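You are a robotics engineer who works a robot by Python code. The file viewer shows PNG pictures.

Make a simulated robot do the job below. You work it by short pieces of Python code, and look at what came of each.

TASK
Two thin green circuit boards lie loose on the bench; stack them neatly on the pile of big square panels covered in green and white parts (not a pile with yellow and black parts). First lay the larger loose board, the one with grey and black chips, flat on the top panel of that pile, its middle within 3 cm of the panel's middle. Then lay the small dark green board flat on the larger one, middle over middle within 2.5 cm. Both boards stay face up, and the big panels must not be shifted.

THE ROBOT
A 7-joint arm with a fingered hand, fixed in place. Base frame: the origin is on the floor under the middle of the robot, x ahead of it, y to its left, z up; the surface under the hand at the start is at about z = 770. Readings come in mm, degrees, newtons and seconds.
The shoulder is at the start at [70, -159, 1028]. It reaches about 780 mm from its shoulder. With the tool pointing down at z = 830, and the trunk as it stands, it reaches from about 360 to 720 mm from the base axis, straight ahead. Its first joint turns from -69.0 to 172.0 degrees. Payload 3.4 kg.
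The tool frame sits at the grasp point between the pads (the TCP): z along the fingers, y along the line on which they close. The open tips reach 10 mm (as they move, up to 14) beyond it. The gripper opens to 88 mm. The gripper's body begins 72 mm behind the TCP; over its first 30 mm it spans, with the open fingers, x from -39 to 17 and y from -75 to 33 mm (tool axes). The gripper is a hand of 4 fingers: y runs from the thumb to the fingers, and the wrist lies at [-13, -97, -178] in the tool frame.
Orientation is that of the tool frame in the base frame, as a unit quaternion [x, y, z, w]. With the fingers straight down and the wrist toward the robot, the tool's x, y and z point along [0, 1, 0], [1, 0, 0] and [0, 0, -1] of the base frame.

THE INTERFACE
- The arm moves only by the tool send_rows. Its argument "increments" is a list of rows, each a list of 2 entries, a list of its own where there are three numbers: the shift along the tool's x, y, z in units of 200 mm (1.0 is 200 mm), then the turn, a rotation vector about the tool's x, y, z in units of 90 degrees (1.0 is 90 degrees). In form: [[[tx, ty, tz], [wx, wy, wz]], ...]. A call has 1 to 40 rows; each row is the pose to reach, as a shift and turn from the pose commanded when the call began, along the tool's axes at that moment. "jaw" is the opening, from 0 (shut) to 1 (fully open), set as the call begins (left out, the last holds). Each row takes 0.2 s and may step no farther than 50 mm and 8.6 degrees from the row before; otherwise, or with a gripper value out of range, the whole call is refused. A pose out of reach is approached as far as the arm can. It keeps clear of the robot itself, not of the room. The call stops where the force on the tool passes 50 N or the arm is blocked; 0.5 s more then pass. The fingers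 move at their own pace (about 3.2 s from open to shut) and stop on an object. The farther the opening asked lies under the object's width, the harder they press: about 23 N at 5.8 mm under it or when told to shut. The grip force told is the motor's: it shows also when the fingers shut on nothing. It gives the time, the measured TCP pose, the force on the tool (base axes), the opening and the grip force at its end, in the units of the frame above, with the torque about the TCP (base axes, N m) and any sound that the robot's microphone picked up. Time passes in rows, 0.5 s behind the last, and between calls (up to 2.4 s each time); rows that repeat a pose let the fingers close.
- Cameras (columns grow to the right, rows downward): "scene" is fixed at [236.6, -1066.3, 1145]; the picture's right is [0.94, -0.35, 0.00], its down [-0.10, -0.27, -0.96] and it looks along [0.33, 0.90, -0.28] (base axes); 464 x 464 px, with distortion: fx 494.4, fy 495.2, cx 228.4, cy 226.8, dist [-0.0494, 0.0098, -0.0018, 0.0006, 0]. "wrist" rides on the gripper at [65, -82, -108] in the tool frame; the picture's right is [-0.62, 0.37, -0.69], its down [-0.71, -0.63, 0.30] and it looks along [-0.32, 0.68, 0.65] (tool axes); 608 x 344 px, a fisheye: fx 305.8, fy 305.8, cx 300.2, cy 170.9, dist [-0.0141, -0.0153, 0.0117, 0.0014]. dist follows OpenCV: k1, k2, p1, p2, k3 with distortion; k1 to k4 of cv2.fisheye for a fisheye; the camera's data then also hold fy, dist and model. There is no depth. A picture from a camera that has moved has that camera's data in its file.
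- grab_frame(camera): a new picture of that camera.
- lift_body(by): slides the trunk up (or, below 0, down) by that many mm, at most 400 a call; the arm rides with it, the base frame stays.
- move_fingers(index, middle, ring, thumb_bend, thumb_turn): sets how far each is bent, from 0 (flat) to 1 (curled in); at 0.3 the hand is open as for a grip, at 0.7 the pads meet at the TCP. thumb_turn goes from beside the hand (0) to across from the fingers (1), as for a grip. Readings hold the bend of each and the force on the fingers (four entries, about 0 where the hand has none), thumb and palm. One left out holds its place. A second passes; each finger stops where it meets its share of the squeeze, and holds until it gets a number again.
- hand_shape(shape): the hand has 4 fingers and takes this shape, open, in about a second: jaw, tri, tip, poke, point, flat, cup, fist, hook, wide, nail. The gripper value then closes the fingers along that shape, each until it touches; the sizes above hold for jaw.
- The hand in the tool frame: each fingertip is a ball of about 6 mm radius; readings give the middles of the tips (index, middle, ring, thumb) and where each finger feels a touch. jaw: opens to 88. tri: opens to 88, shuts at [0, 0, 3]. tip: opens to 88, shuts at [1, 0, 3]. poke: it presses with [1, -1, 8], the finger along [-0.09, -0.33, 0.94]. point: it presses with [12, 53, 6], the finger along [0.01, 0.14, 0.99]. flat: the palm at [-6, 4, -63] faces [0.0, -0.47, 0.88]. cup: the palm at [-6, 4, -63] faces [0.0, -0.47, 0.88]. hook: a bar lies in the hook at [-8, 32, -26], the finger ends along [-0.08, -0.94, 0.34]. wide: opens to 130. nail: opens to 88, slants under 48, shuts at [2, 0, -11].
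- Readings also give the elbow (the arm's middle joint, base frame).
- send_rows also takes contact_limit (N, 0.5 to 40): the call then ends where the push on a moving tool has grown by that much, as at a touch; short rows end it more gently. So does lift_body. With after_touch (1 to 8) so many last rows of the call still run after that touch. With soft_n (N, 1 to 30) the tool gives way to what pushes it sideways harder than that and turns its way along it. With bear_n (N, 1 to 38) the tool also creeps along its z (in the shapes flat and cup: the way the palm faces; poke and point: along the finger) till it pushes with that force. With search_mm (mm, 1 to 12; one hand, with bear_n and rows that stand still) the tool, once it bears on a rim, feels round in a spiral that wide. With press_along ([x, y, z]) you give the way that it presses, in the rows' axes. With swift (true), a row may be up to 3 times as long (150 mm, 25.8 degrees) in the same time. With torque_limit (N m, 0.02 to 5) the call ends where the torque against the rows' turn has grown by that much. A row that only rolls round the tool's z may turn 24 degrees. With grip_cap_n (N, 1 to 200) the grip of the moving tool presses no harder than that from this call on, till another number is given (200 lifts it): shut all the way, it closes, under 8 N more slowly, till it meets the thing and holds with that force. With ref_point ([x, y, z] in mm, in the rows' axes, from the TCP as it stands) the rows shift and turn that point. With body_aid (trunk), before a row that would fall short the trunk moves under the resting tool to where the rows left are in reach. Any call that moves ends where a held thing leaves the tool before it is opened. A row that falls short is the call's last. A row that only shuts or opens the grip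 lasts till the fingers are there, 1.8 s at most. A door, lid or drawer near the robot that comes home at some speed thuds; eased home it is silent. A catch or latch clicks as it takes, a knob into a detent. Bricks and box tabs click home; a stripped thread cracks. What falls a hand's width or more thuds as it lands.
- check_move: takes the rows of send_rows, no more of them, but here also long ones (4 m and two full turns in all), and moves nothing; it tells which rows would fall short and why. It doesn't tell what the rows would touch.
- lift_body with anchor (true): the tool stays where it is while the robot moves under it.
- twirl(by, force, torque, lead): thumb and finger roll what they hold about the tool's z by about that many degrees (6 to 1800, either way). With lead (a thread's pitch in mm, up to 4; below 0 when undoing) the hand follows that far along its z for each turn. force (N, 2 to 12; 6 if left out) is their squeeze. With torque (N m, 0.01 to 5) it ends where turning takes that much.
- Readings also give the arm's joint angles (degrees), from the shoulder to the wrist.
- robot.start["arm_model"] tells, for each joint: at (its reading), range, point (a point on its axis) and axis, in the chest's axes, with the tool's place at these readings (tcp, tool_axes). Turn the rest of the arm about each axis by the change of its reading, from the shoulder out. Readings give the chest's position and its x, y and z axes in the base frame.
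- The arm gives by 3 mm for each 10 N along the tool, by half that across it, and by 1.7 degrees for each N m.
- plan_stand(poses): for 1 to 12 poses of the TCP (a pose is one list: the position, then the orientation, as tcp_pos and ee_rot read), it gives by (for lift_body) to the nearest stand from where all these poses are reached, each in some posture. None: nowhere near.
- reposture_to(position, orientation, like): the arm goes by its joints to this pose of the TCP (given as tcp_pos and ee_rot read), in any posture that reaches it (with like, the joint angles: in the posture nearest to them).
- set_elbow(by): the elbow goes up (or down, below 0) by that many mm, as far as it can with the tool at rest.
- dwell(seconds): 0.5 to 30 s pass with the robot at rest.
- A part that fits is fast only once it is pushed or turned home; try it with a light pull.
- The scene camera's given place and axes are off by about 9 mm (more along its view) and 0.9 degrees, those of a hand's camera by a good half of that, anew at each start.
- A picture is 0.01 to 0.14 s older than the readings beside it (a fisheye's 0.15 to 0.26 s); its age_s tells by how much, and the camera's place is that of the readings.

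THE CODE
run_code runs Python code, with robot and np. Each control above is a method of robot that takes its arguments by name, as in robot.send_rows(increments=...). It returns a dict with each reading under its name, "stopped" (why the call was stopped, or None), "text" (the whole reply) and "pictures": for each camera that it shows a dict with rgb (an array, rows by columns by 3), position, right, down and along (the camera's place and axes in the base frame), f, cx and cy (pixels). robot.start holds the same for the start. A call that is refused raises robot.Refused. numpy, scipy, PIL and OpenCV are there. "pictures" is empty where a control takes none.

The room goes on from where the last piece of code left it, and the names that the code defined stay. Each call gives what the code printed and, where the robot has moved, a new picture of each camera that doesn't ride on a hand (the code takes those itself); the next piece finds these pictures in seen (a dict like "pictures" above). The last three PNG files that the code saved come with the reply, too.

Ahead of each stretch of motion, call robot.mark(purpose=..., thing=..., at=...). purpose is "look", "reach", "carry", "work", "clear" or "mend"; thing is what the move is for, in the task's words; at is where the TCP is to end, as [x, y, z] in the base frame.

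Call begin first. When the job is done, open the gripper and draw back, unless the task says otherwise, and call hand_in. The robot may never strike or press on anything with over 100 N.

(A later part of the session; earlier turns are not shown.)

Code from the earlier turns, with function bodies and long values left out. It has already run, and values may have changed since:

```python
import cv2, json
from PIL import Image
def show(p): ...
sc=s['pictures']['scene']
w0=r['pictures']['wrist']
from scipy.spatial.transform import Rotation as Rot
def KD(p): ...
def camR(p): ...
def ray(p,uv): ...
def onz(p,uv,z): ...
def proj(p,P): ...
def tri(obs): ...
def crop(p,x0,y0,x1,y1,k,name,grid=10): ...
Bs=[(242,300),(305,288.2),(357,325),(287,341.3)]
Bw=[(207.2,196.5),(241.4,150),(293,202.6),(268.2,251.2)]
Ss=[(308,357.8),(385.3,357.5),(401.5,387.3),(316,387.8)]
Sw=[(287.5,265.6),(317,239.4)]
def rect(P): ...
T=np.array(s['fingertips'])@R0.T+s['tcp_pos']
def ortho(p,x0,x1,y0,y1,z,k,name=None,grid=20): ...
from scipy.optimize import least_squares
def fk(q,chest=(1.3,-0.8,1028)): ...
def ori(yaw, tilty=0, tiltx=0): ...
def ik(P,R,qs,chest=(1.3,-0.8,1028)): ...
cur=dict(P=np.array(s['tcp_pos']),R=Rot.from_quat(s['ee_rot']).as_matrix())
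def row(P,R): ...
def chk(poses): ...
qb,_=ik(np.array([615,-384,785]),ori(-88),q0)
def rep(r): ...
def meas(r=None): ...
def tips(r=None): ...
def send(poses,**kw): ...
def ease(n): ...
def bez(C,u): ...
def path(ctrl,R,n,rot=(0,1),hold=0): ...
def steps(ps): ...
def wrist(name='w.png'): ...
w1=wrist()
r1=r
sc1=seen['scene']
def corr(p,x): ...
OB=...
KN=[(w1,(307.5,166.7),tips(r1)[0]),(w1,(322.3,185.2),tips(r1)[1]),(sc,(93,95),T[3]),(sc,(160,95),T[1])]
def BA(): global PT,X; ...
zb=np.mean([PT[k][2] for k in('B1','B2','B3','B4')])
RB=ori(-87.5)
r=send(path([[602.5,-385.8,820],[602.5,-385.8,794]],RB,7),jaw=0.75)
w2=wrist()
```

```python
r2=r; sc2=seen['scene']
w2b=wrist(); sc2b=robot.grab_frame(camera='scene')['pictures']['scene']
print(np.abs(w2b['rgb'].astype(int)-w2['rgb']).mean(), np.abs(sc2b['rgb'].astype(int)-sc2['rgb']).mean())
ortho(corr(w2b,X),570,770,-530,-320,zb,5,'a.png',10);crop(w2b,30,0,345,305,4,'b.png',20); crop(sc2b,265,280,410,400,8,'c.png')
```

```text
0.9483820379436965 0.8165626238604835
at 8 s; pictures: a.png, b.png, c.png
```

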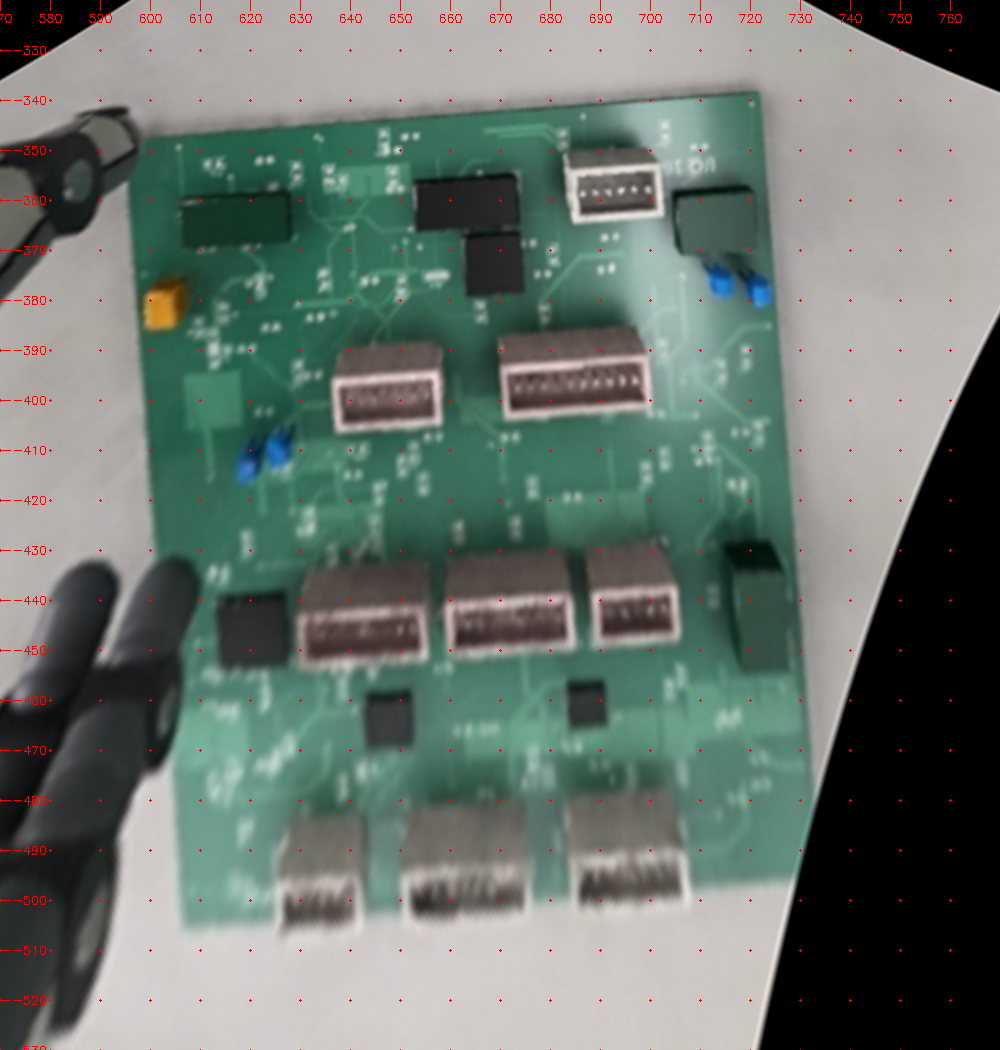

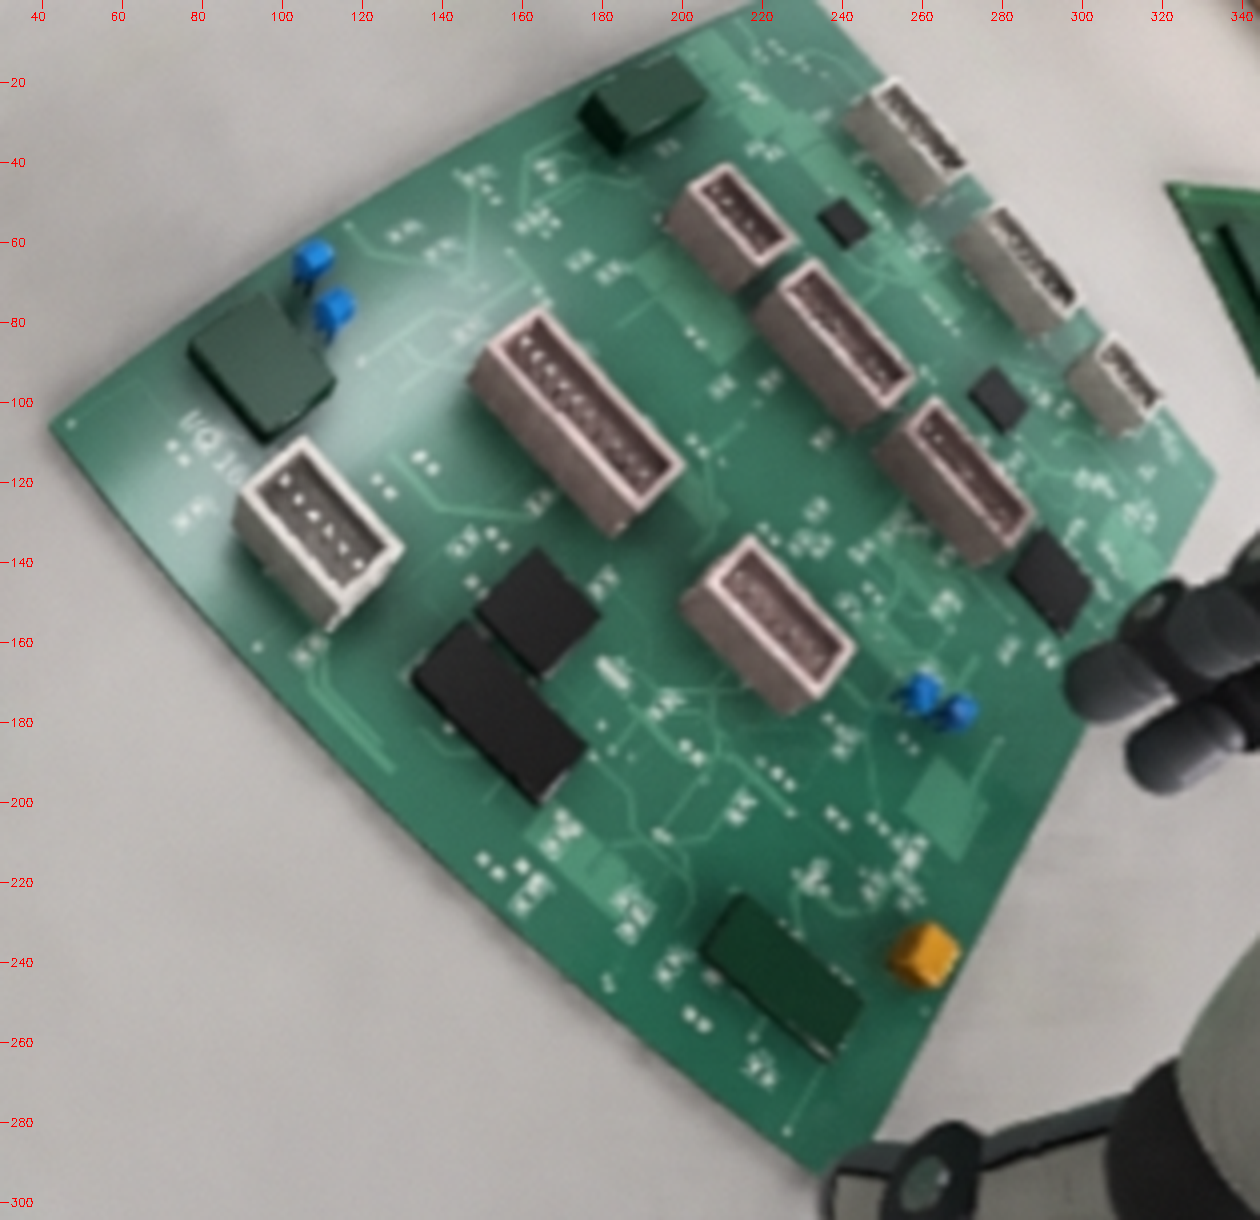

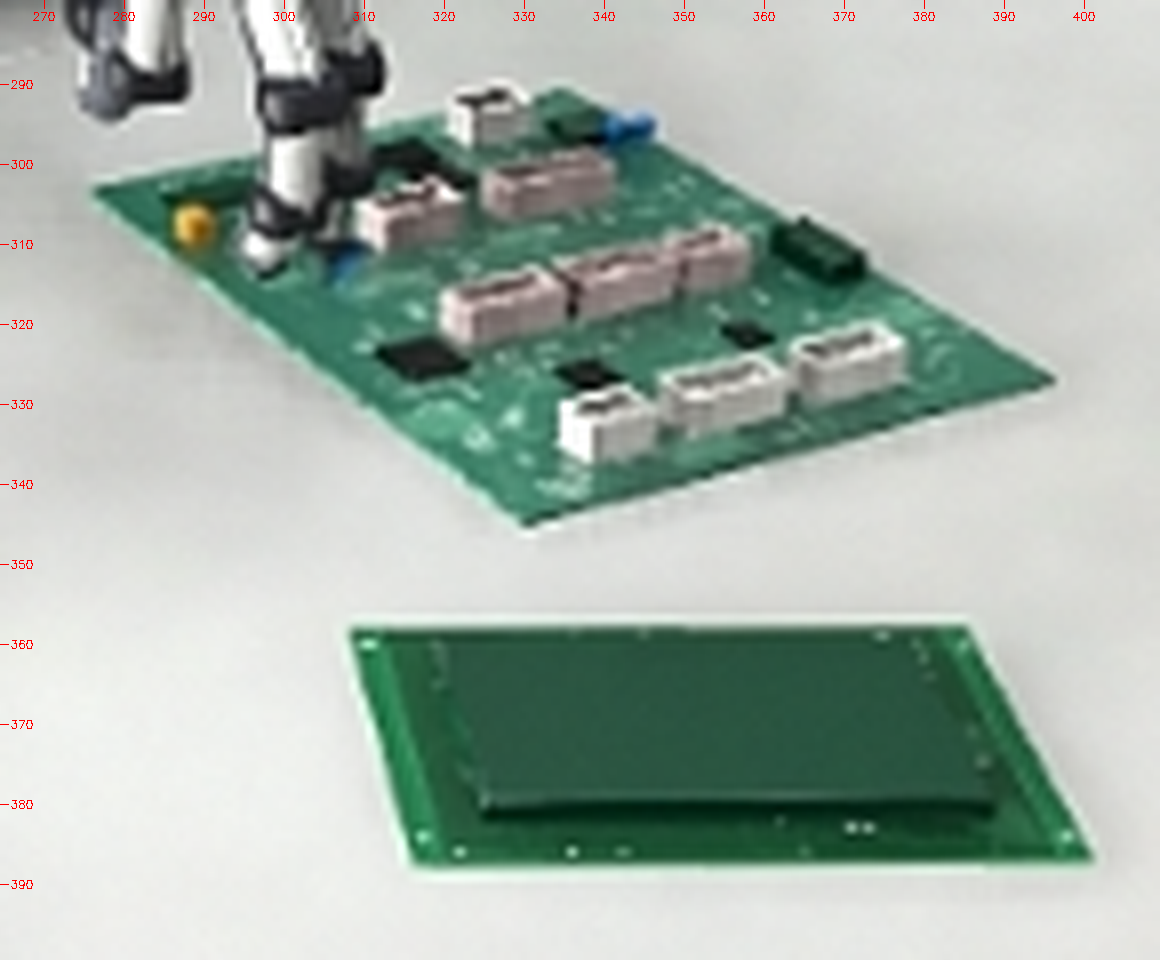

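```python
OB['S2'].append((w2b,(320.5,45)))
OB.update({'k1':[(w1,(215.5,269.3))],'k2':[(w1,(237.8,287.5))],'k3':[(w1,(169.6,228))],'k4':[(w1,(202.3,258.3))],'k5':[(w1,(128.5,267.5))],'k6':[(w1,(151.5,287.2))],'k7':[(w1,(226.5,199))],'k8':[(w1,(249.8,222.6))],'h':[(w1,(81,263.6))]})
OB2={'B1':[(sc2b,(276,303.2))],'B2':[(sc2b,(334.7,290.4)),(w2b,(41.7,106))],'B3':[(sc2b,(397,327))],'B4':[(sc2b,(330.3,345.3)),(w2b,(334,118))],
'c1':[(w2b,(240.5,55)),(sc2b,(357.8,321.2))],'c2':[(w2b,(279.3,99)),(sc2b,(338,326.3))],'c3':[(w2b,(292.6,144.7)),(sc2b,(317.3,324.3))],'c4':[(w2b,(164.3,152.3))],
'k1':[(w2b,(217,133))],'k2':[(w2b,(243.3,161))],'k3':[(w2b,(164.6,76.6))],'k4':[(w2b,(200.5,115.5))],'k5':[(w2b,(104.7,108))],'k6':[(w2b,(130.6,136.5))],'k7':[(w2b,(232.6,64))],'k8':[(w2b,(258.6,93.5))],'h':[(w2b,(47.3,105.3))]}
KN+= [(w2b,(305,170.6),tips(r2)[0]),(w2b,(320.3,188.3),tips(r2)[1]),(sc2b,(277.7,290.8),tips(r2)[3]),(sc2b,(297.8,310.3),tips(r2)[1]),(sc1,(283.5,259.6),tips(r1)[3]),(sc1,(306.3,277.6),tips(r1)[1])]
def mv(m,P):
    c=np.array([610,-393,0]); return Rot.from_euler('z',m[2],degrees=True).apply(np.array(P)-c)+c+[m[0],m[1],0]
ZP=[]
def BA2():
    global X,PT,M
    names=list(OB); P0=np.array([tri(OB[n])[0] if len(OB[n])>1 else onz(*OB[n][0],780) for n in names])
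    def f(v):
        x=v[:12];m=v[12:15];P=v[15:].reshape(-1,3);o=[x/np.array([3,3,3,.3,.3,.3,5,5,8,.55,.55,.55])];cc={}
        def C(p):
            if id(p) not in cc: cc[id(p)]=corr(p,x)
            return cc[id(p)]
        for n,Pn in zip(names,P):
            for p,uv in OB[n]: o.append((proj(C(p),Pn)[0]-uv)/0.6)
            for p,uv in OB2.get(n,[]): o.append((proj(C(p),mv(m,Pn))[0]-uv)/0.6)
        for n,z in ZP: o.append([(P[names.index(n)][2]-z)/1.0])
        for p,uv,Pn in KN: o.append((proj(C(p),Pn)[0]-uv)/1.0)
        return np.concatenate(o)
    o=least_squares(f,np.r_[X,52,-30,1.5,P0.ravel()],loss='soft_l1',max_nfev=40); X=o.x[:12];M=o.x[12:15]; PT=dict(zip(names,o.x[15:].reshape(-1,3)))
    print(np.round(X,2).tolist(),M,'rms',np.sqrt(np.mean(o.fun[12:]**2)),o.fun[-2*len(KN):])
    for n in names: print(n,PT[n],mv(M,PT[n]) if n in OB2 else '')
BA2()
zk=np.mean([PT['k%d'%i][2] for i in range(1,9)]); print(zk)
ortho(corr(w2b,X),610,720,-480,-360,zk,8,'a.png',10)
print(chk([([655,-416,800],ori(-86)),([655,-416,778],ori(-86))])); print(ik(np.array([655,-416,780]),ori(-86),qb))
```

```text
[-0.68, -2.34, -0.1, -0.67, 0.13, -0.01, -8.82, 2.31, -7.18, 0.3, 0.66, 0.01] [ 53.9 -31.    2.1] rms 0.8052479370246464 [-2.   1.3 -2.6  0.2  1.9  0.2  0.8  0.7  3.8 -1.1  2.5 -1.9  0.5 -0.
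  0.1 -0.7  0.2  0.5 -0.1  0. ]
B1 [ 543.4 -315.6  770.1] [ 594.5 -349.1  770.1]
B2 [ 673.8 -310.5  770.6] [ 724.6 -339.1  770.6]
B3 [ 679.8 -472.9  770.8] [ 736.6 -501.2  770.8]
B4 [ 548.1 -477.7  770.3] [ 605.2 -510.9  770.3]
S1 [ 554.7 -531.9  770.8] 
S2 [ 658.1 -572.4  771. ] 
S3 [ 630.9 -640.2  771.8] 
c1 [ 632.9 -433.2  772.1] [ 688.3 -463.3  772.1]
c2 [ 592.5 -435.   771.9] [ 648.  -466.6  771.9]
c3 [ 565.5 -415.5  771.8] [ 620.2 -448.1  771.8]
c4 [ 617.6 -342.5  772.6] [ 669.7 -373.2  772.6]
PFL [ 390.4 -188.3  924.9] 
PFR [ 712.2 -189.8  927.3] 
bFL [ 388.2 -193.   795.9] 
pFL [ 344.7 -225.4  794.7] 
pFR [ 746.1 -225.7  794.3] 
wh1 [ 465.3 -166.4  940.9] 
wh2 [ 700.7 -168.7  942.4] 
g1 [ 401.3 -147.2  949.5] 
g2 [ 703.1 -151.3  951.2] 
k1 [ 606.4 -368.2  780.2] [ 659.4 -399.3  780.2]
k2 [ 586.4 -368.4  780.8] [ 639.4 -400.3  780.8]
k3 [ 646.4 -367.4  779. ] [ 699.4 -397.   779. ]
k4 [ 618.6 -367.1  781.1] [ 671.5 -397.7  781.1]
k5 [ 650.6 -330.1  780.5] [ 702.2 -359.6  780.5]
k6 [ 633.  -330.7  780.8] [ 684.6 -360.8  780.8]
k7 [ 629.9 -412.6  779.5] [ 684.6 -442.8  779.5]
k8 [ 605.7 -412.8  780. ] [ 660.3 -443.9  780. ]
h [ 671.9 -312.5  771.5] [ 722.8 -341.2  771.5]
780.2301174317138
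would fall short: row 1, 2 (row 1: the arm is stretched; short by 14.0 mm and 0.0 degrees; no clear posture reaches the last pose from here; it does with the tool turned by [2.0, -30.0, 0.0] degrees about the base axes; with body_aid the robot looks for a place from which the rows are in reach)
fingertips at the last pose, as now bent (base frame): [[664.0, -454.0, 776.0], [650.0, -455.0, 775.0], [633.0, -411.0, 826.0], [651.0, -377.0, 776.0]]
(array([ 85.9,  21. ,  57.8,  11.4,  85. ,  71.3, -95.9]), np.float64(14.038501923489122))
at 8 s; pictures: scene, a.png
```

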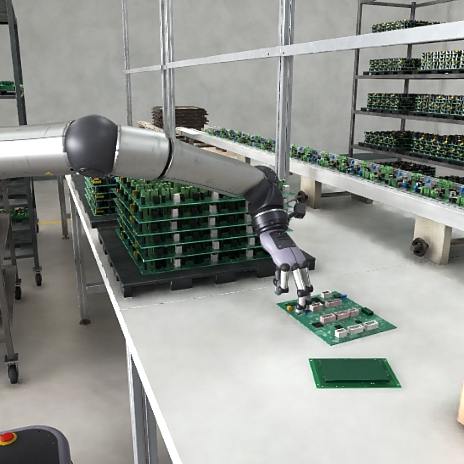

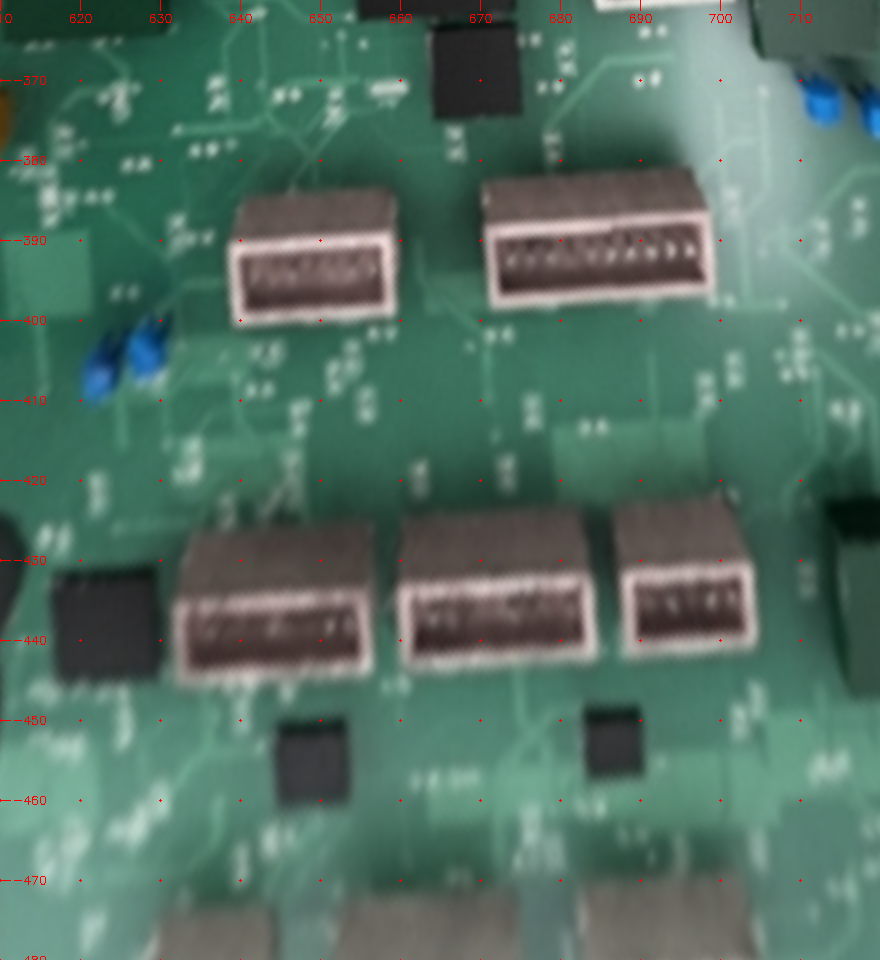

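```python
for yaw in (-80,-77,-75,-72):
  for ty in (0,2,4,6):
    a=np.radians(yaw); th=np.array([653.5,-382.7]); L=67.6/np.cos(np.radians(yaw+85.8)); c=th+L/2*np.array([np.cos(a),np.sin(a)])
    q,e=ik(np.r_[c,780],ori(yaw,ty),qb); print(yaw,ty,c,round(L-12,1),q,round(e,1))
```

```text
-80 0 [ 659.4 -416.2] 55.9 [  85.9   21.3   57.3   11.4   86.2   67.9 -101.3] 10.3
-80 2 [ 659.4 -416.2] 55.9 [  85.9   21.5   56.6   11.4   87.2   66.5 -100.5] 5.7
-80 4 [ 659.4 -416.2] 55.9 [ 85.9  21.8  55.6  11.6  88.6  65.1 -99.6] 1.1
-80 6 [ 659.4 -416.2] 55.9 [ 90.3  27.5  53.1  24.9  86.4  63.5 -91.4] 0.0
-77 0 [ 661.2 -416. ] 56.4 [  85.9   21.5   57.3   11.4   86.7   66.2 -104.1] 8.2
-77 2 [ 661.2 -416. ] 56.4 [  85.9   21.8   56.5   11.5   88.    64.8 -103.3] 3.8
-77 4 [ 661.2 -416. ] 56.4 [ 87.9  24.6  54.5  17.6  88.2  63.3 -99.2] 0.0
-77 6 [ 661.2 -416. ] 56.4 [ 91.2  29.1  52.9  27.9  85.8  61.6 -92.6] 0.0
-75 0 [ 662.4 -415.9] 56.8 [  85.9   21.7   57.3   11.4   87.1   65.  -106. ] 6.9
-75 2 [ 662.4 -415.9] 56.8 [  85.9   22.    56.6   11.5   88.4   63.6 -105.3] 2.6
-75 4 [ 662.4 -415.9] 56.8 [ 89.   26.3  54.2  21.2  87.5  62.1 -99.1] 0.0
-75 6 [ 662.4 -415.9] 56.8 [ 91.7  30.   52.9  29.5  85.5  60.4 -93.6] 0.0
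-72 0 [ 664.3 -415.8] 57.6 [  85.9   21.9   57.1   11.5   87.9   63.3 -108.9] 5.1
-72 2 [ 664.3 -415.8] 57.6 [  86.    22.3   56.4   11.6   89.3   61.9 -108.2] 0.9
-72 4 [ 664.3 -415.8] 57.6 [  90.1   28.1   54.    24.7   86.9   60.3 -100.2] 0.0
-72 6 [ 664.3 -415.8] 57.6 [ 92.2  31.2  53.   31.3  85.1  58.6 -95.6] 0.0
at 8 s; pictures: none, as the robot has not moved
```

```python
robot.mark(purpose='reach',thing='the larger loose board',at=[661,-416,781])
RB=ori(-77,4.5)
ps=path([[615,-392,815],[655,-413,815],[661,-416.3,795]],RB,9); print(steps(ps),chk(ps))
r=send(ps,jaw=0.79)
print(tips()); w3=wrist(); r3=r
a=ortho(corr(w3,X),610,720,-480,-360,zk,8,None,10)
for t in tips()[[0,1,3]]: cv2.circle(a,(int((t[0]-610)*8),int((-360-t[1])*8)),48,(255,255,0),1)
Image.fromarray(a).save('a.png')
```

```text
(np.float64(14.385397069990141), np.float64(1.9832666127749632)) every row is in reach
fingertips at the last pose, as now bent (base frame): [[676.0, -452.0, 793.0], [662.0, -456.0, 791.0], [635.0, -416.0, 841.0], [652.0, -378.0, 793.0]]
{'stopped': None, 'time': 9.9, 'tcp_pos': [659.8, -415.6, 796.2], 'ee_rot': [0.993, 0.111, 0.039, -0.005], 'contact_force': [0.0, -0.7, 0.2], 'ft_torque': [0.0, 0.01, 0.03], 'gripper_width': 70.7, 'grasp_force': 0.0, 'shape': 'tri', 'bend': [0.39, 0.38, 0.95, 0.38, 0.99], 'finger forces': [0.0, 0.1, 0.1, 0.0, 0.0, 0.0], 'fingertips': [[6.3, 39.3, 3.0], [-6.7, 40.9, 4.0], [-21.5, -6.2, -47.0], [-0.5, -40.8, 3.1]], 'joint angles': [92.0, 29.0, 57.5, 27.1, 82.1, 65.7, -94.7], 'elbow': [328.9, -274.3, 1019.5], "joints allow a turn about the tool's z of": [0.0, -60.0], 'chest position': [1.7, -1.3, 1028.2]}
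[[ 674.8 -452.5  793.7]
 [ 662.6 -456.9  791.6]
 [ 633.9 -415.2  841.4]
 [ 650.5 -375.9  793.1]]
at 10 s; pictures: scene, w.png, a.png
```

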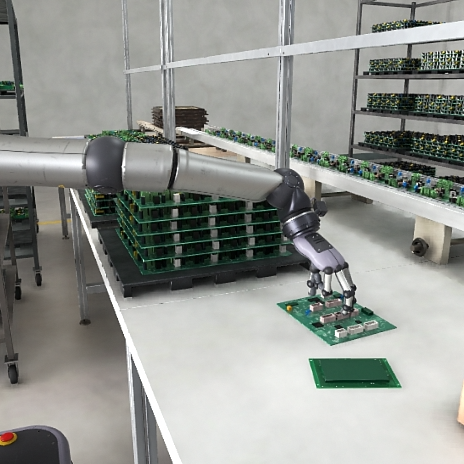

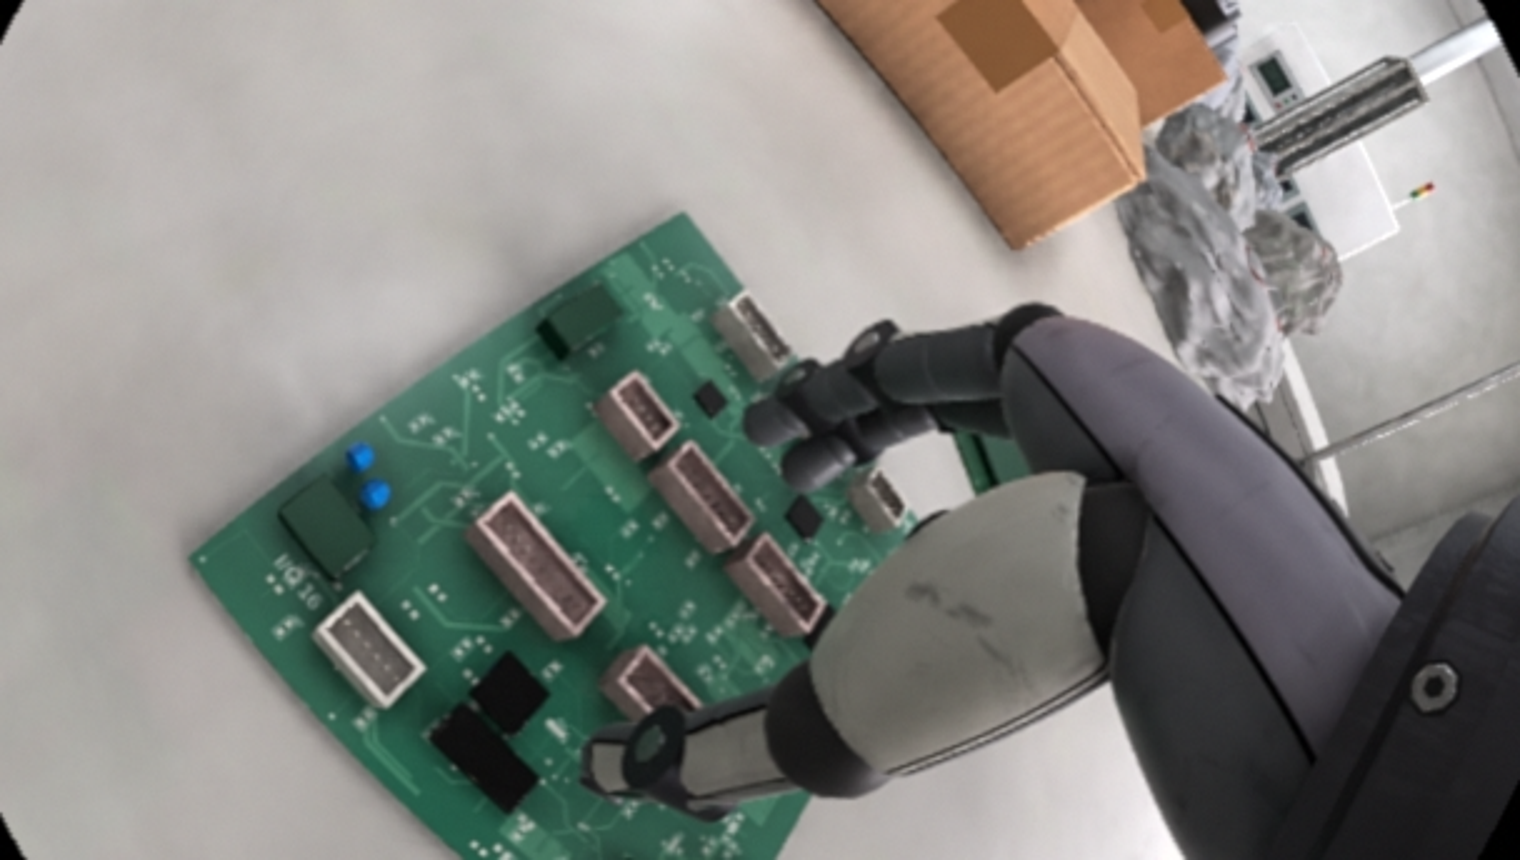

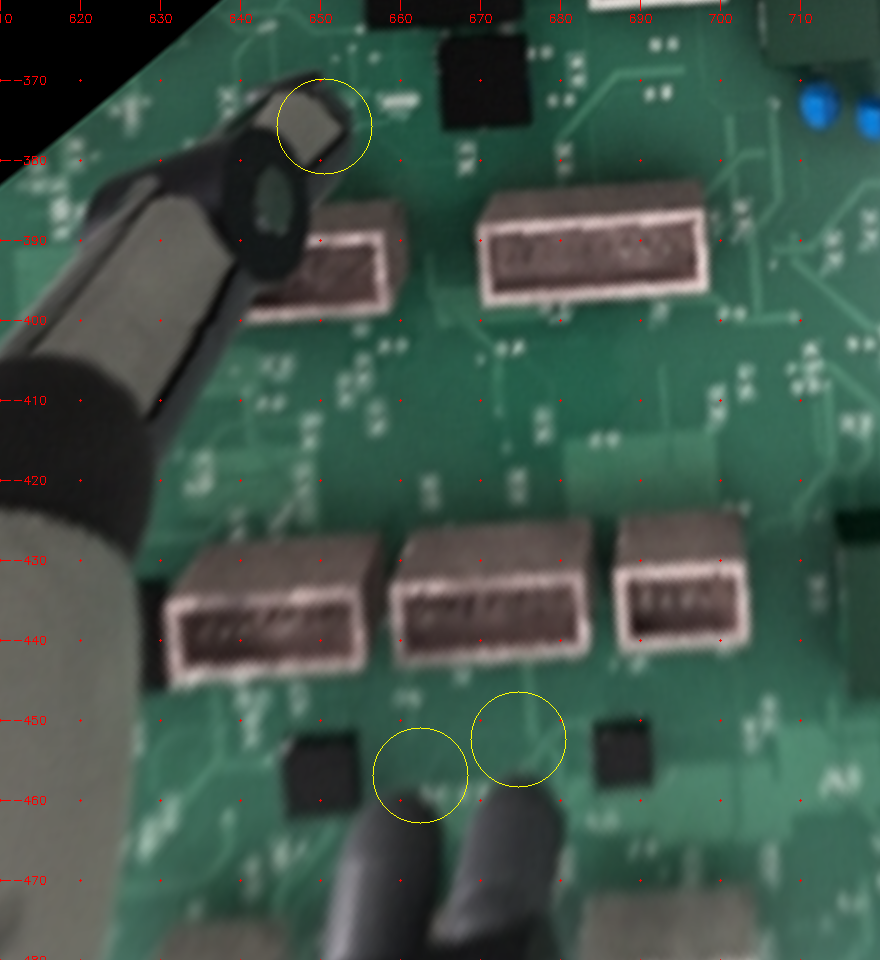

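```python
ps=[(np.array([661.8,-416.8,z]),RB) for z in (791,787,784,782,780.5,779,777.5,776)]
r=send(ps,contact_limit=2.5); print(tips()); w4=wrist()
```

```text
{'stopped': "stopped in row 7: the force on the tool changed by as much as was asked; the commanded pose now lies on the row's line, as far along as the tool got", 'time': 11.7, 'tcp_pos': [660.6, -417.8, 783.6], 'ee_rot': [0.993, 0.115, 0.038, -0.003], 'contact_force': [1.4, -0.3, 1.8], 'ft_torque': [-0.03, 0.02, -0.03], 'gripper_width': 70.6, 'grasp_force': 0.0, 'shape': 'tri', 'bend': [0.39, 0.38, 0.95, 0.38, 0.99], 'finger forces': [0.1, 1.4, 0.1, 0.1, 0.1, 0.0], 'fingertips': [[6.3, 39.3, 3.0], [-8.0, 41.0, 2.9], [-21.5, -6.2, -47.0], [-0.5, -40.8, 3.1]], 'touch': [None, [-11.2, 42.7, 10.4], None, None], 'joint angles': [89.2, 27.1, 58.1, 22.5, 82.9, 64.0, -96.7], 'elbow': [333.2, -265.1, 1005.6], "joints allow a turn about the tool's z of": [0.0, -60.0], 'chest position': [1.4, -1.2, 1028.2], 'stopped in row 7': "the force on the tool changed by as much as was asked; the commanded pose now lies on the row's line, as far along as the tool got"}
[[ 675.9 -454.6  781.2]
 [ 662.4 -459.5  780.2]
 [ 634.8 -417.4  828.8]
 [ 651.  -378.1  780.4]]
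at 12 s; pictures: scene, w.png
```

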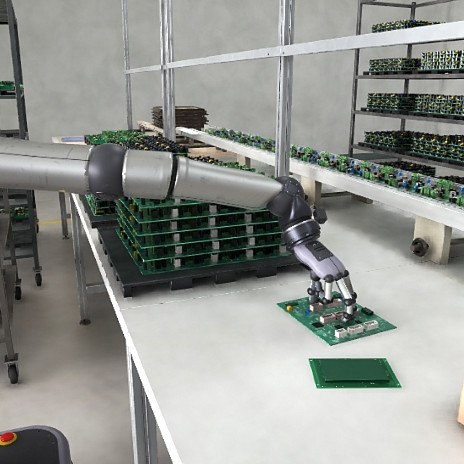

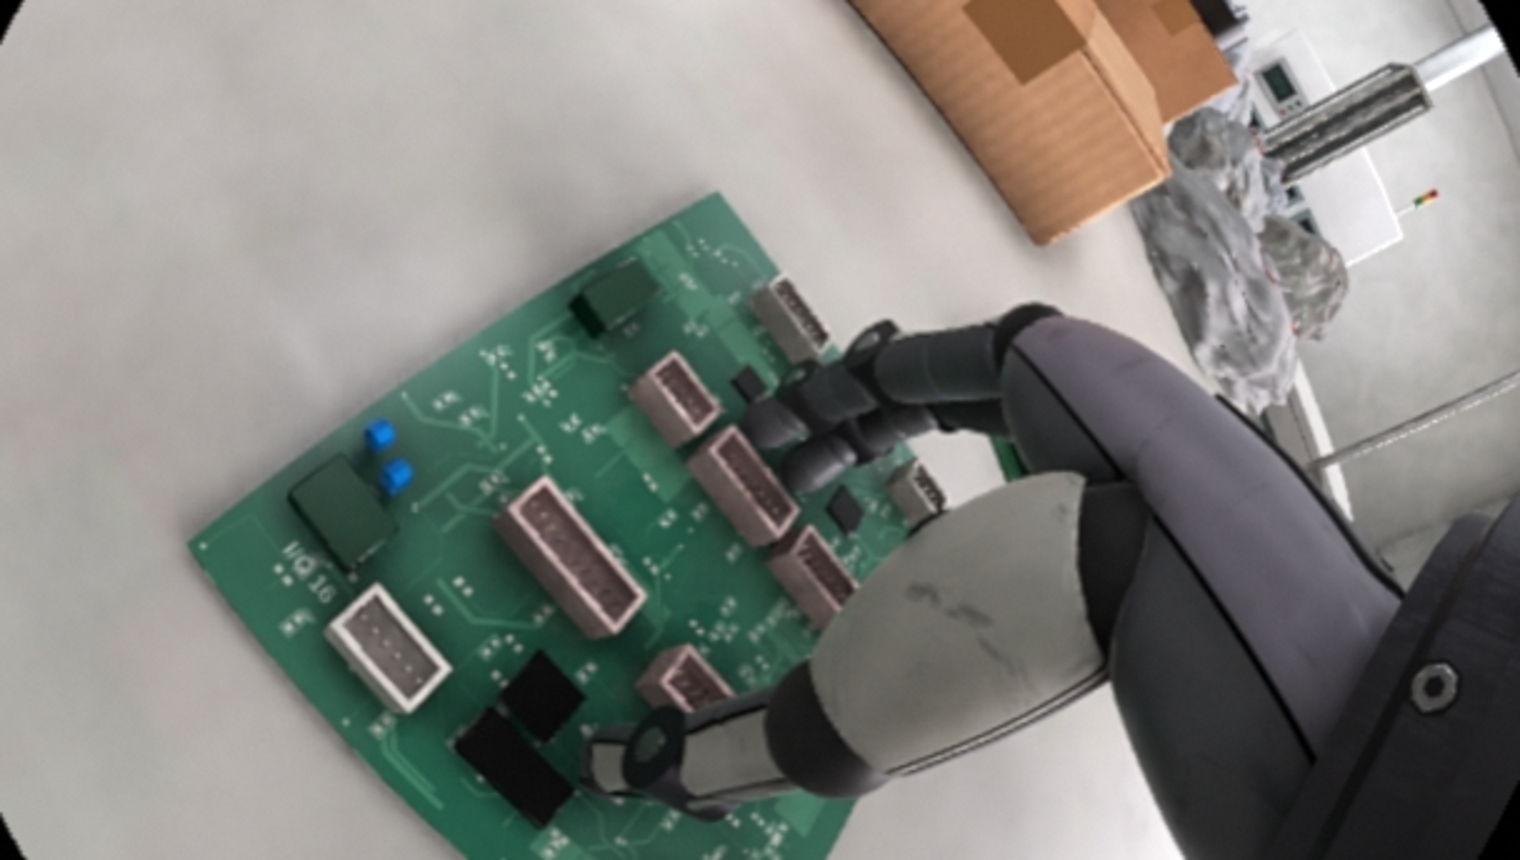

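```python
cur['R']=RB; cur['P']=np.array([661.8,-416.8,783.4])
P=np.array([661.8,-416.0,781.4])
r=send([(P,RB)]*7,jaw=0.0,grip_cap_n=12); print(tips()); w5=wrist()
```

```text
{'stopped': None, 'time': 13.7, 'tcp_pos': [659.9, -416.0, 783.2], 'ee_rot': [0.993, 0.115, 0.038, -0.003], 'contact_force': [-0.6, -0.7, 1.8], 'mean force': [0.21, -1.14, 3.48], 'ft_torque': [-0.04, 0.04, 0.02], 'gripper_width': 55.3, 'grasp_force': 11.9, 'shape': 'tri', 'bend': [0.47, 0.52, 0.95, 0.41, 0.99], 'finger forces': [0.1, 3.4, 0.0, 0.0, 1.6, 0.1], 'fingertips': [[7.0, 31.5, 3.6], [-6.8, 26.5, 2.2], [-21.5, -6.2, -47.0], [-0.2, -38.1, 2.4]], 'touch': [None, [-8.5, 24.1, 7.8], None, [-1.4, -32.7, 2.8]], 'joint angles': [89.4, 27.3, 57.9, 23.3, 82.6, 64.0, -96.0], 'elbow': [329.8, -263.0, 1012.7], "joints allow a turn about the tool's z of": [0.0, -60.0], 'chest position': [1.1, -1.1, 1028.2]}
[[ 674.2 -445.   780.2]
 [ 659.5 -443.3  780.6]
 [ 634.1 -415.6  828.4]
 [ 651.2 -378.9  780.7]]
at 14 s; pictures: scene, w.png
```

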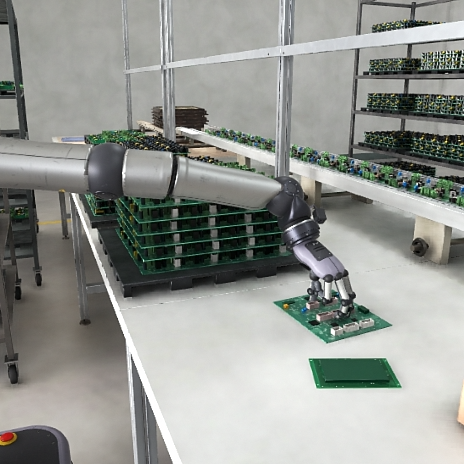

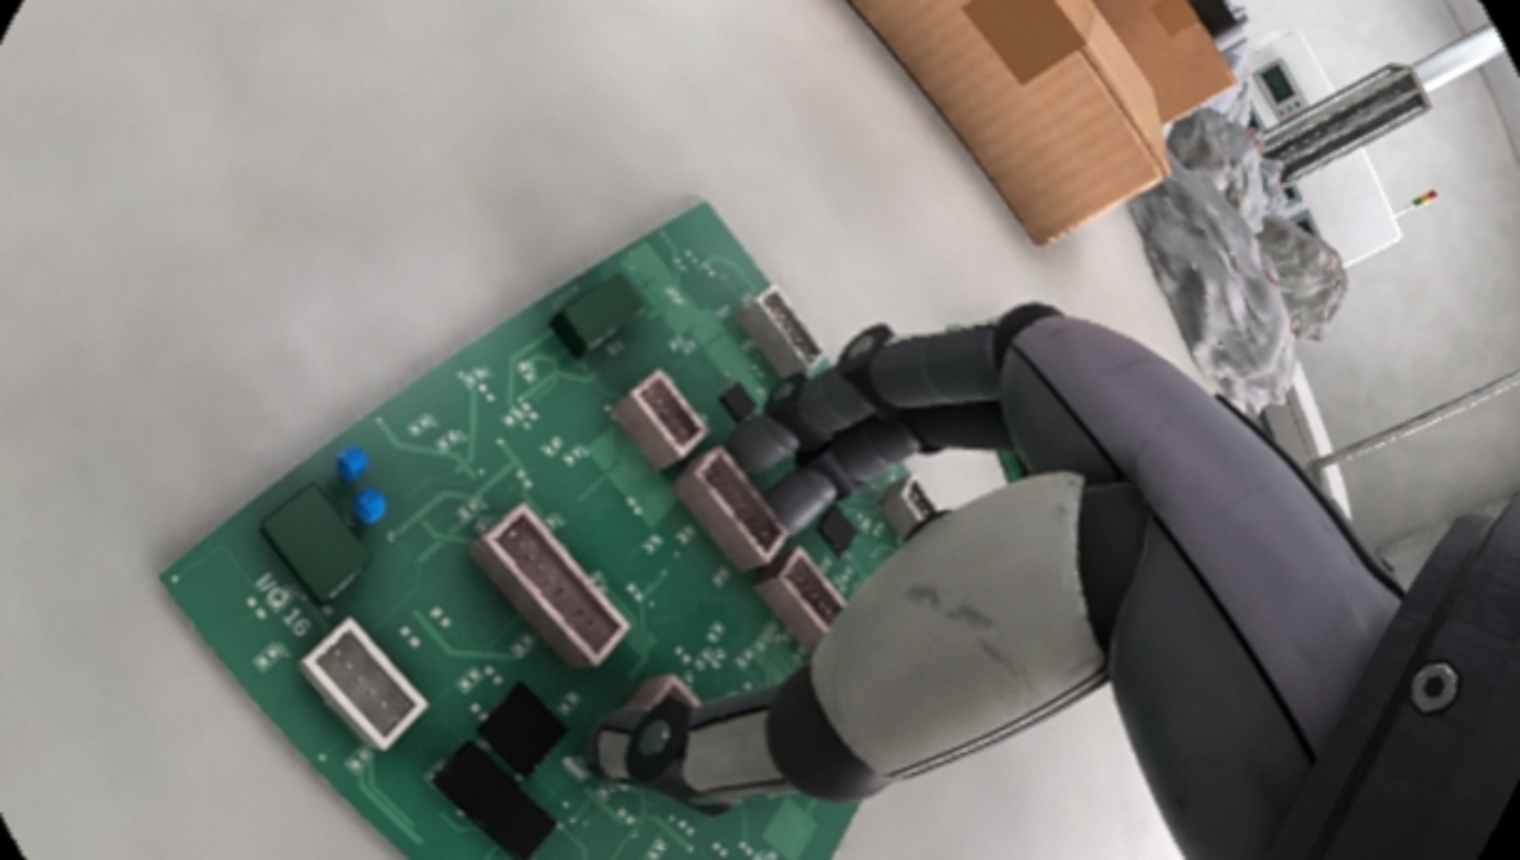

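```python
g=robot.grab_frame(camera='wrist'); print(g['text']); crop(g['pictures']['wrist'],220,130,380,344,5,'a.png')
```

```text
taken
at 14 s; pictures: a.png
```

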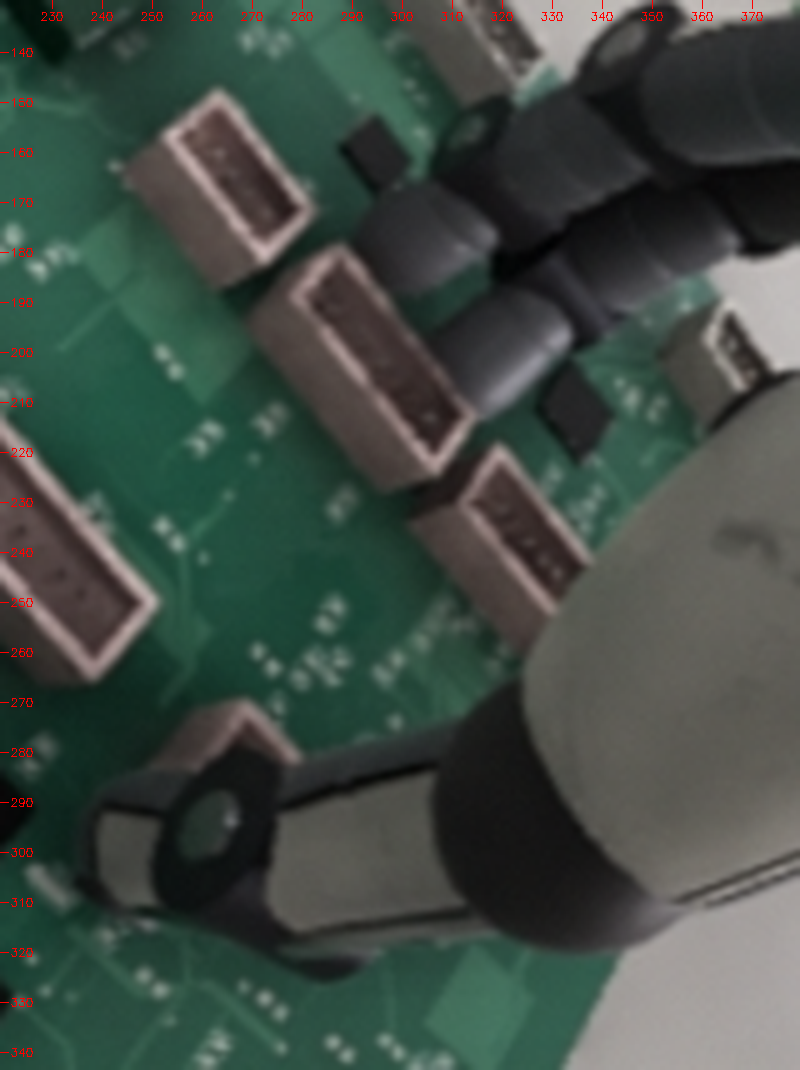

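```python
r=send([(P,RB)]*4,jaw=0.0,grip_cap_n=16); print(tips()); w5=wrist()
```

```text
{'stopped': None, 'time': 14.7, 'tcp_pos': [659.8, -415.5, 782.7], 'ee_rot': [0.993, 0.114, 0.038, -0.004], 'contact_force': [0.2, 0.6, 2.9], 'mean force': [-0.32, 0.92, 2.47], 'ft_torque': [-0.13, 0.0, -0.01], 'gripper_width': 48.7, 'grasp_force': 15.6, 'shape': 'tri', 'bend': [0.51, 0.53, 1.0, 0.45, 0.99], 'finger forces': [6.1, 10.4, 0.0, 0.1, 15.3, 0.0], 'fingertips': [[6.9, 27.1, 3.4], [-6.5, 25.1, 1.6], [-21.8, -4.8, -53.7], [1.1, -36.0, 2.8]], 'touch': [[8.3, 24.1, 2.7], [-7.8, 21.6, 4.3], None, [0.1, -32.3, 3.3]], 'joint angles': [89.3, 27.2, 57.9, 23.3, 82.6, 64.0, -95.9], 'elbow': [329.8, -263.0, 1012.7], "joints allow a turn about the tool's z of": [0.0, -60.0], 'chest position': [1.2, -0.9, 1028.2]}
[[ 672.9 -440.3  779.9]
 [ 659.3 -441.4  780.6]
 [ 633.5 -416.6  834.6]
 [ 652.9 -380.1  780. ]]
at 15 s; pictures: scene, w.png
```

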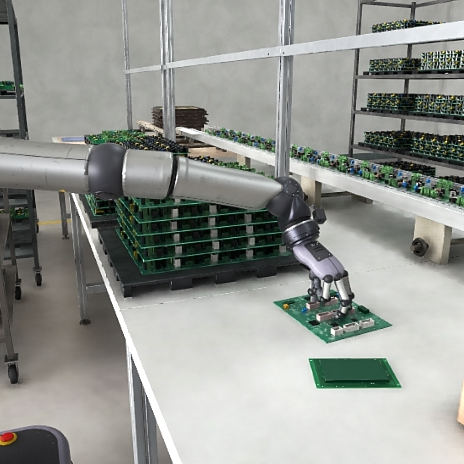

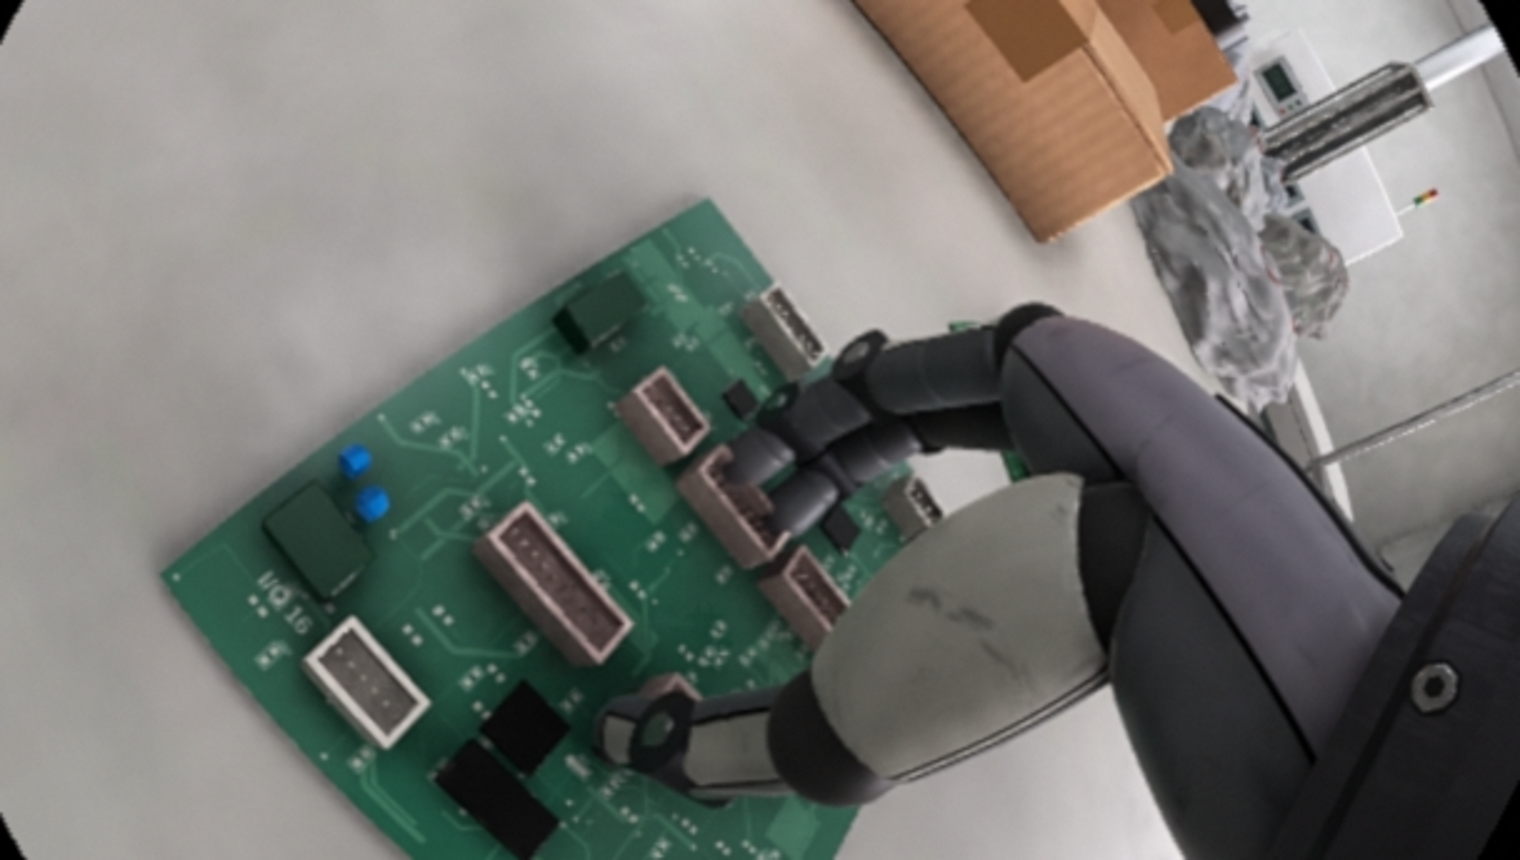

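```python
r5=r
robot.mark(purpose='carry',thing='the larger loose board',at=[545,-28,963])
r=send(path([[661,-416,800],[652,-413,818]],RB,7)); print(tips()); w6=wrist(); r6=r
```

```text
{'stopped': None, 'time': 16.5, 'tcp_pos': [650.8, -413.3, 817.1], 'ee_rot': [0.993, 0.114, 0.039, -0.005], 'contact_force': [-0.5, -0.1, -0.1], 'ft_torque': [-0.01, 0.0, 0.01], 'gripper_width': 49.9, 'grasp_force': 15.7, 'shape': 'tri', 'bend': [0.5, 0.52, 1.0, 0.45, 1.0], 'finger forces': [6.3, 8.9, 0.0, 0.0, 14.7, 0.1], 'fingertips': [[6.8, 28.4, 3.0], [-6.8, 26.3, 2.9], [-20.5, -3.5, -53.7], [0.0, -34.8, 2.9]], 'touch': [[7.0, 23.6, 3.4], [-7.5, 22.9, 3.2], None, [-0.7, -31.2, 3.1]], 'joint angles': [98.0, 34.3, 55.8, 39.2, 79.7, 68.1, -90.2], 'elbow': [313.6, -298.1, 1048.0], "joints allow a turn about the tool's z of": [10.0, -60.0], 'chest position': [1.7, -1.5, 1028.2]}
[[ 664.1 -439.4  814.6]
 [ 650.4 -440.4  813.6]
 [ 626.  -415.5  869. ]
 [ 643.1 -379.4  814.2]]
at 16 s; pictures: scene, w.png
```

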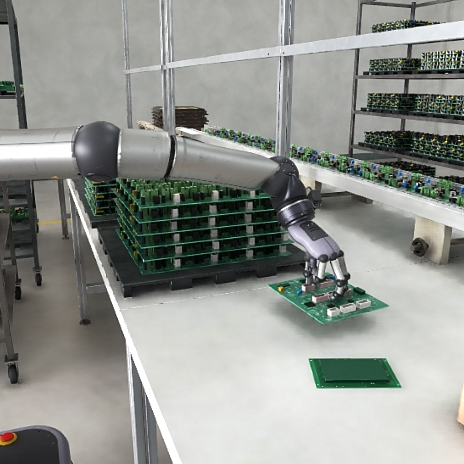

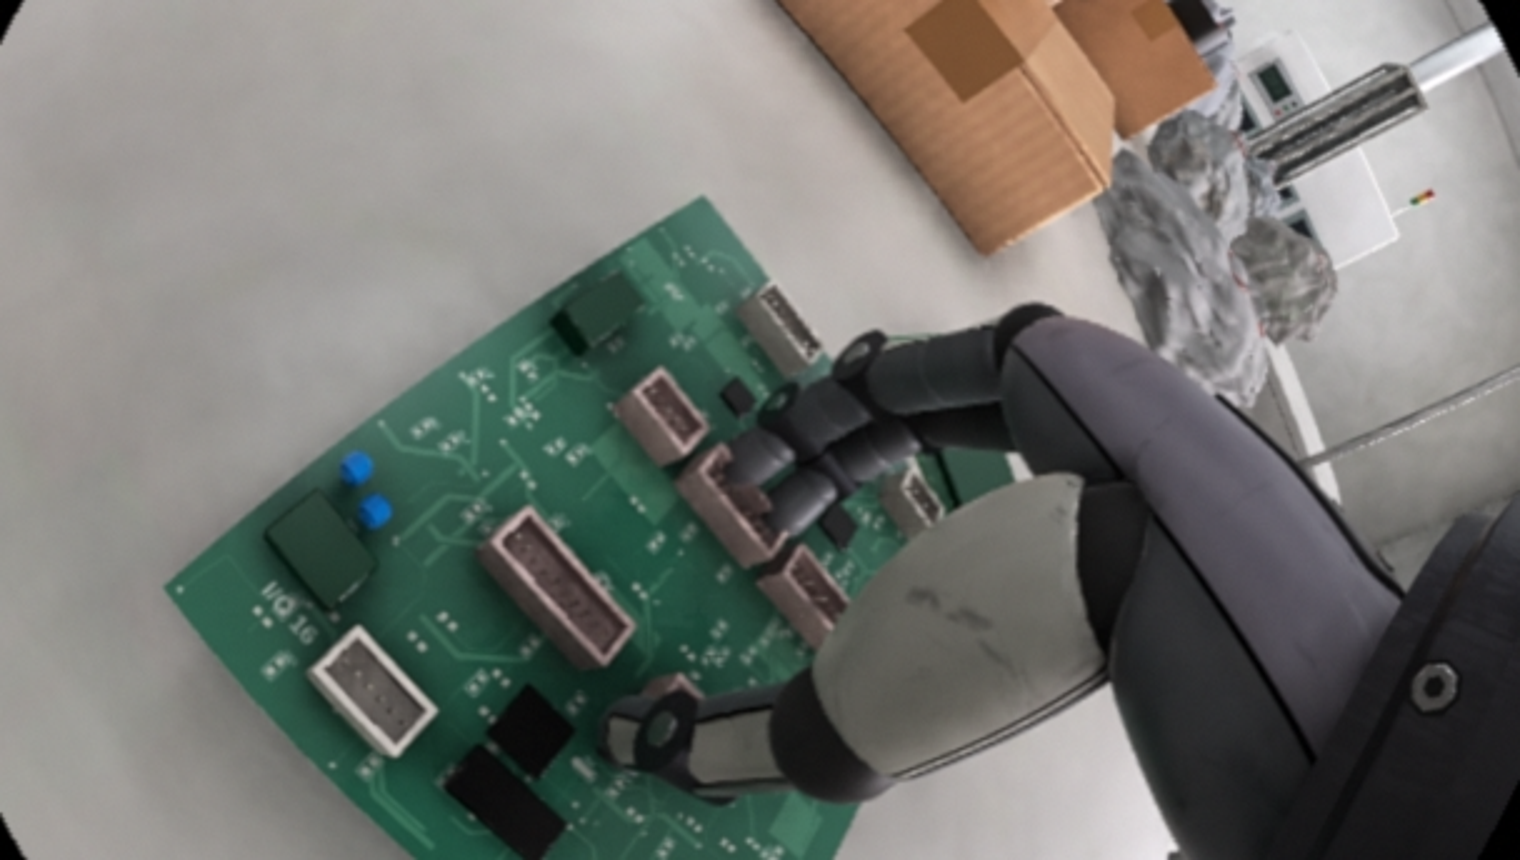

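```python
sc6=seen['scene']
crop(w6,50,60,350,344,4,'a.png',20); crop(sc6,260,255,400,335,9,'b.png')
print(onz(corr(sc,X),(115,177.5),925),onz(corr(sc,X),(139.7,207.7),925),onz(corr(sc,X),(295,194),926))
d=np.abs(sc6['rgb'].astype(int)-sc['rgb']).max(2); Image.fromarray(np.clip(d*3,0,255).astype(np.uint8)).resize((928,928)).save('c.png')
```

```text
[393.6 133.8 925. ] [ 390.3 -188.6  925. ] [ 712.8 -187.7  926. ]
at 16 s; pictures: a.png, b.png, c.png
```

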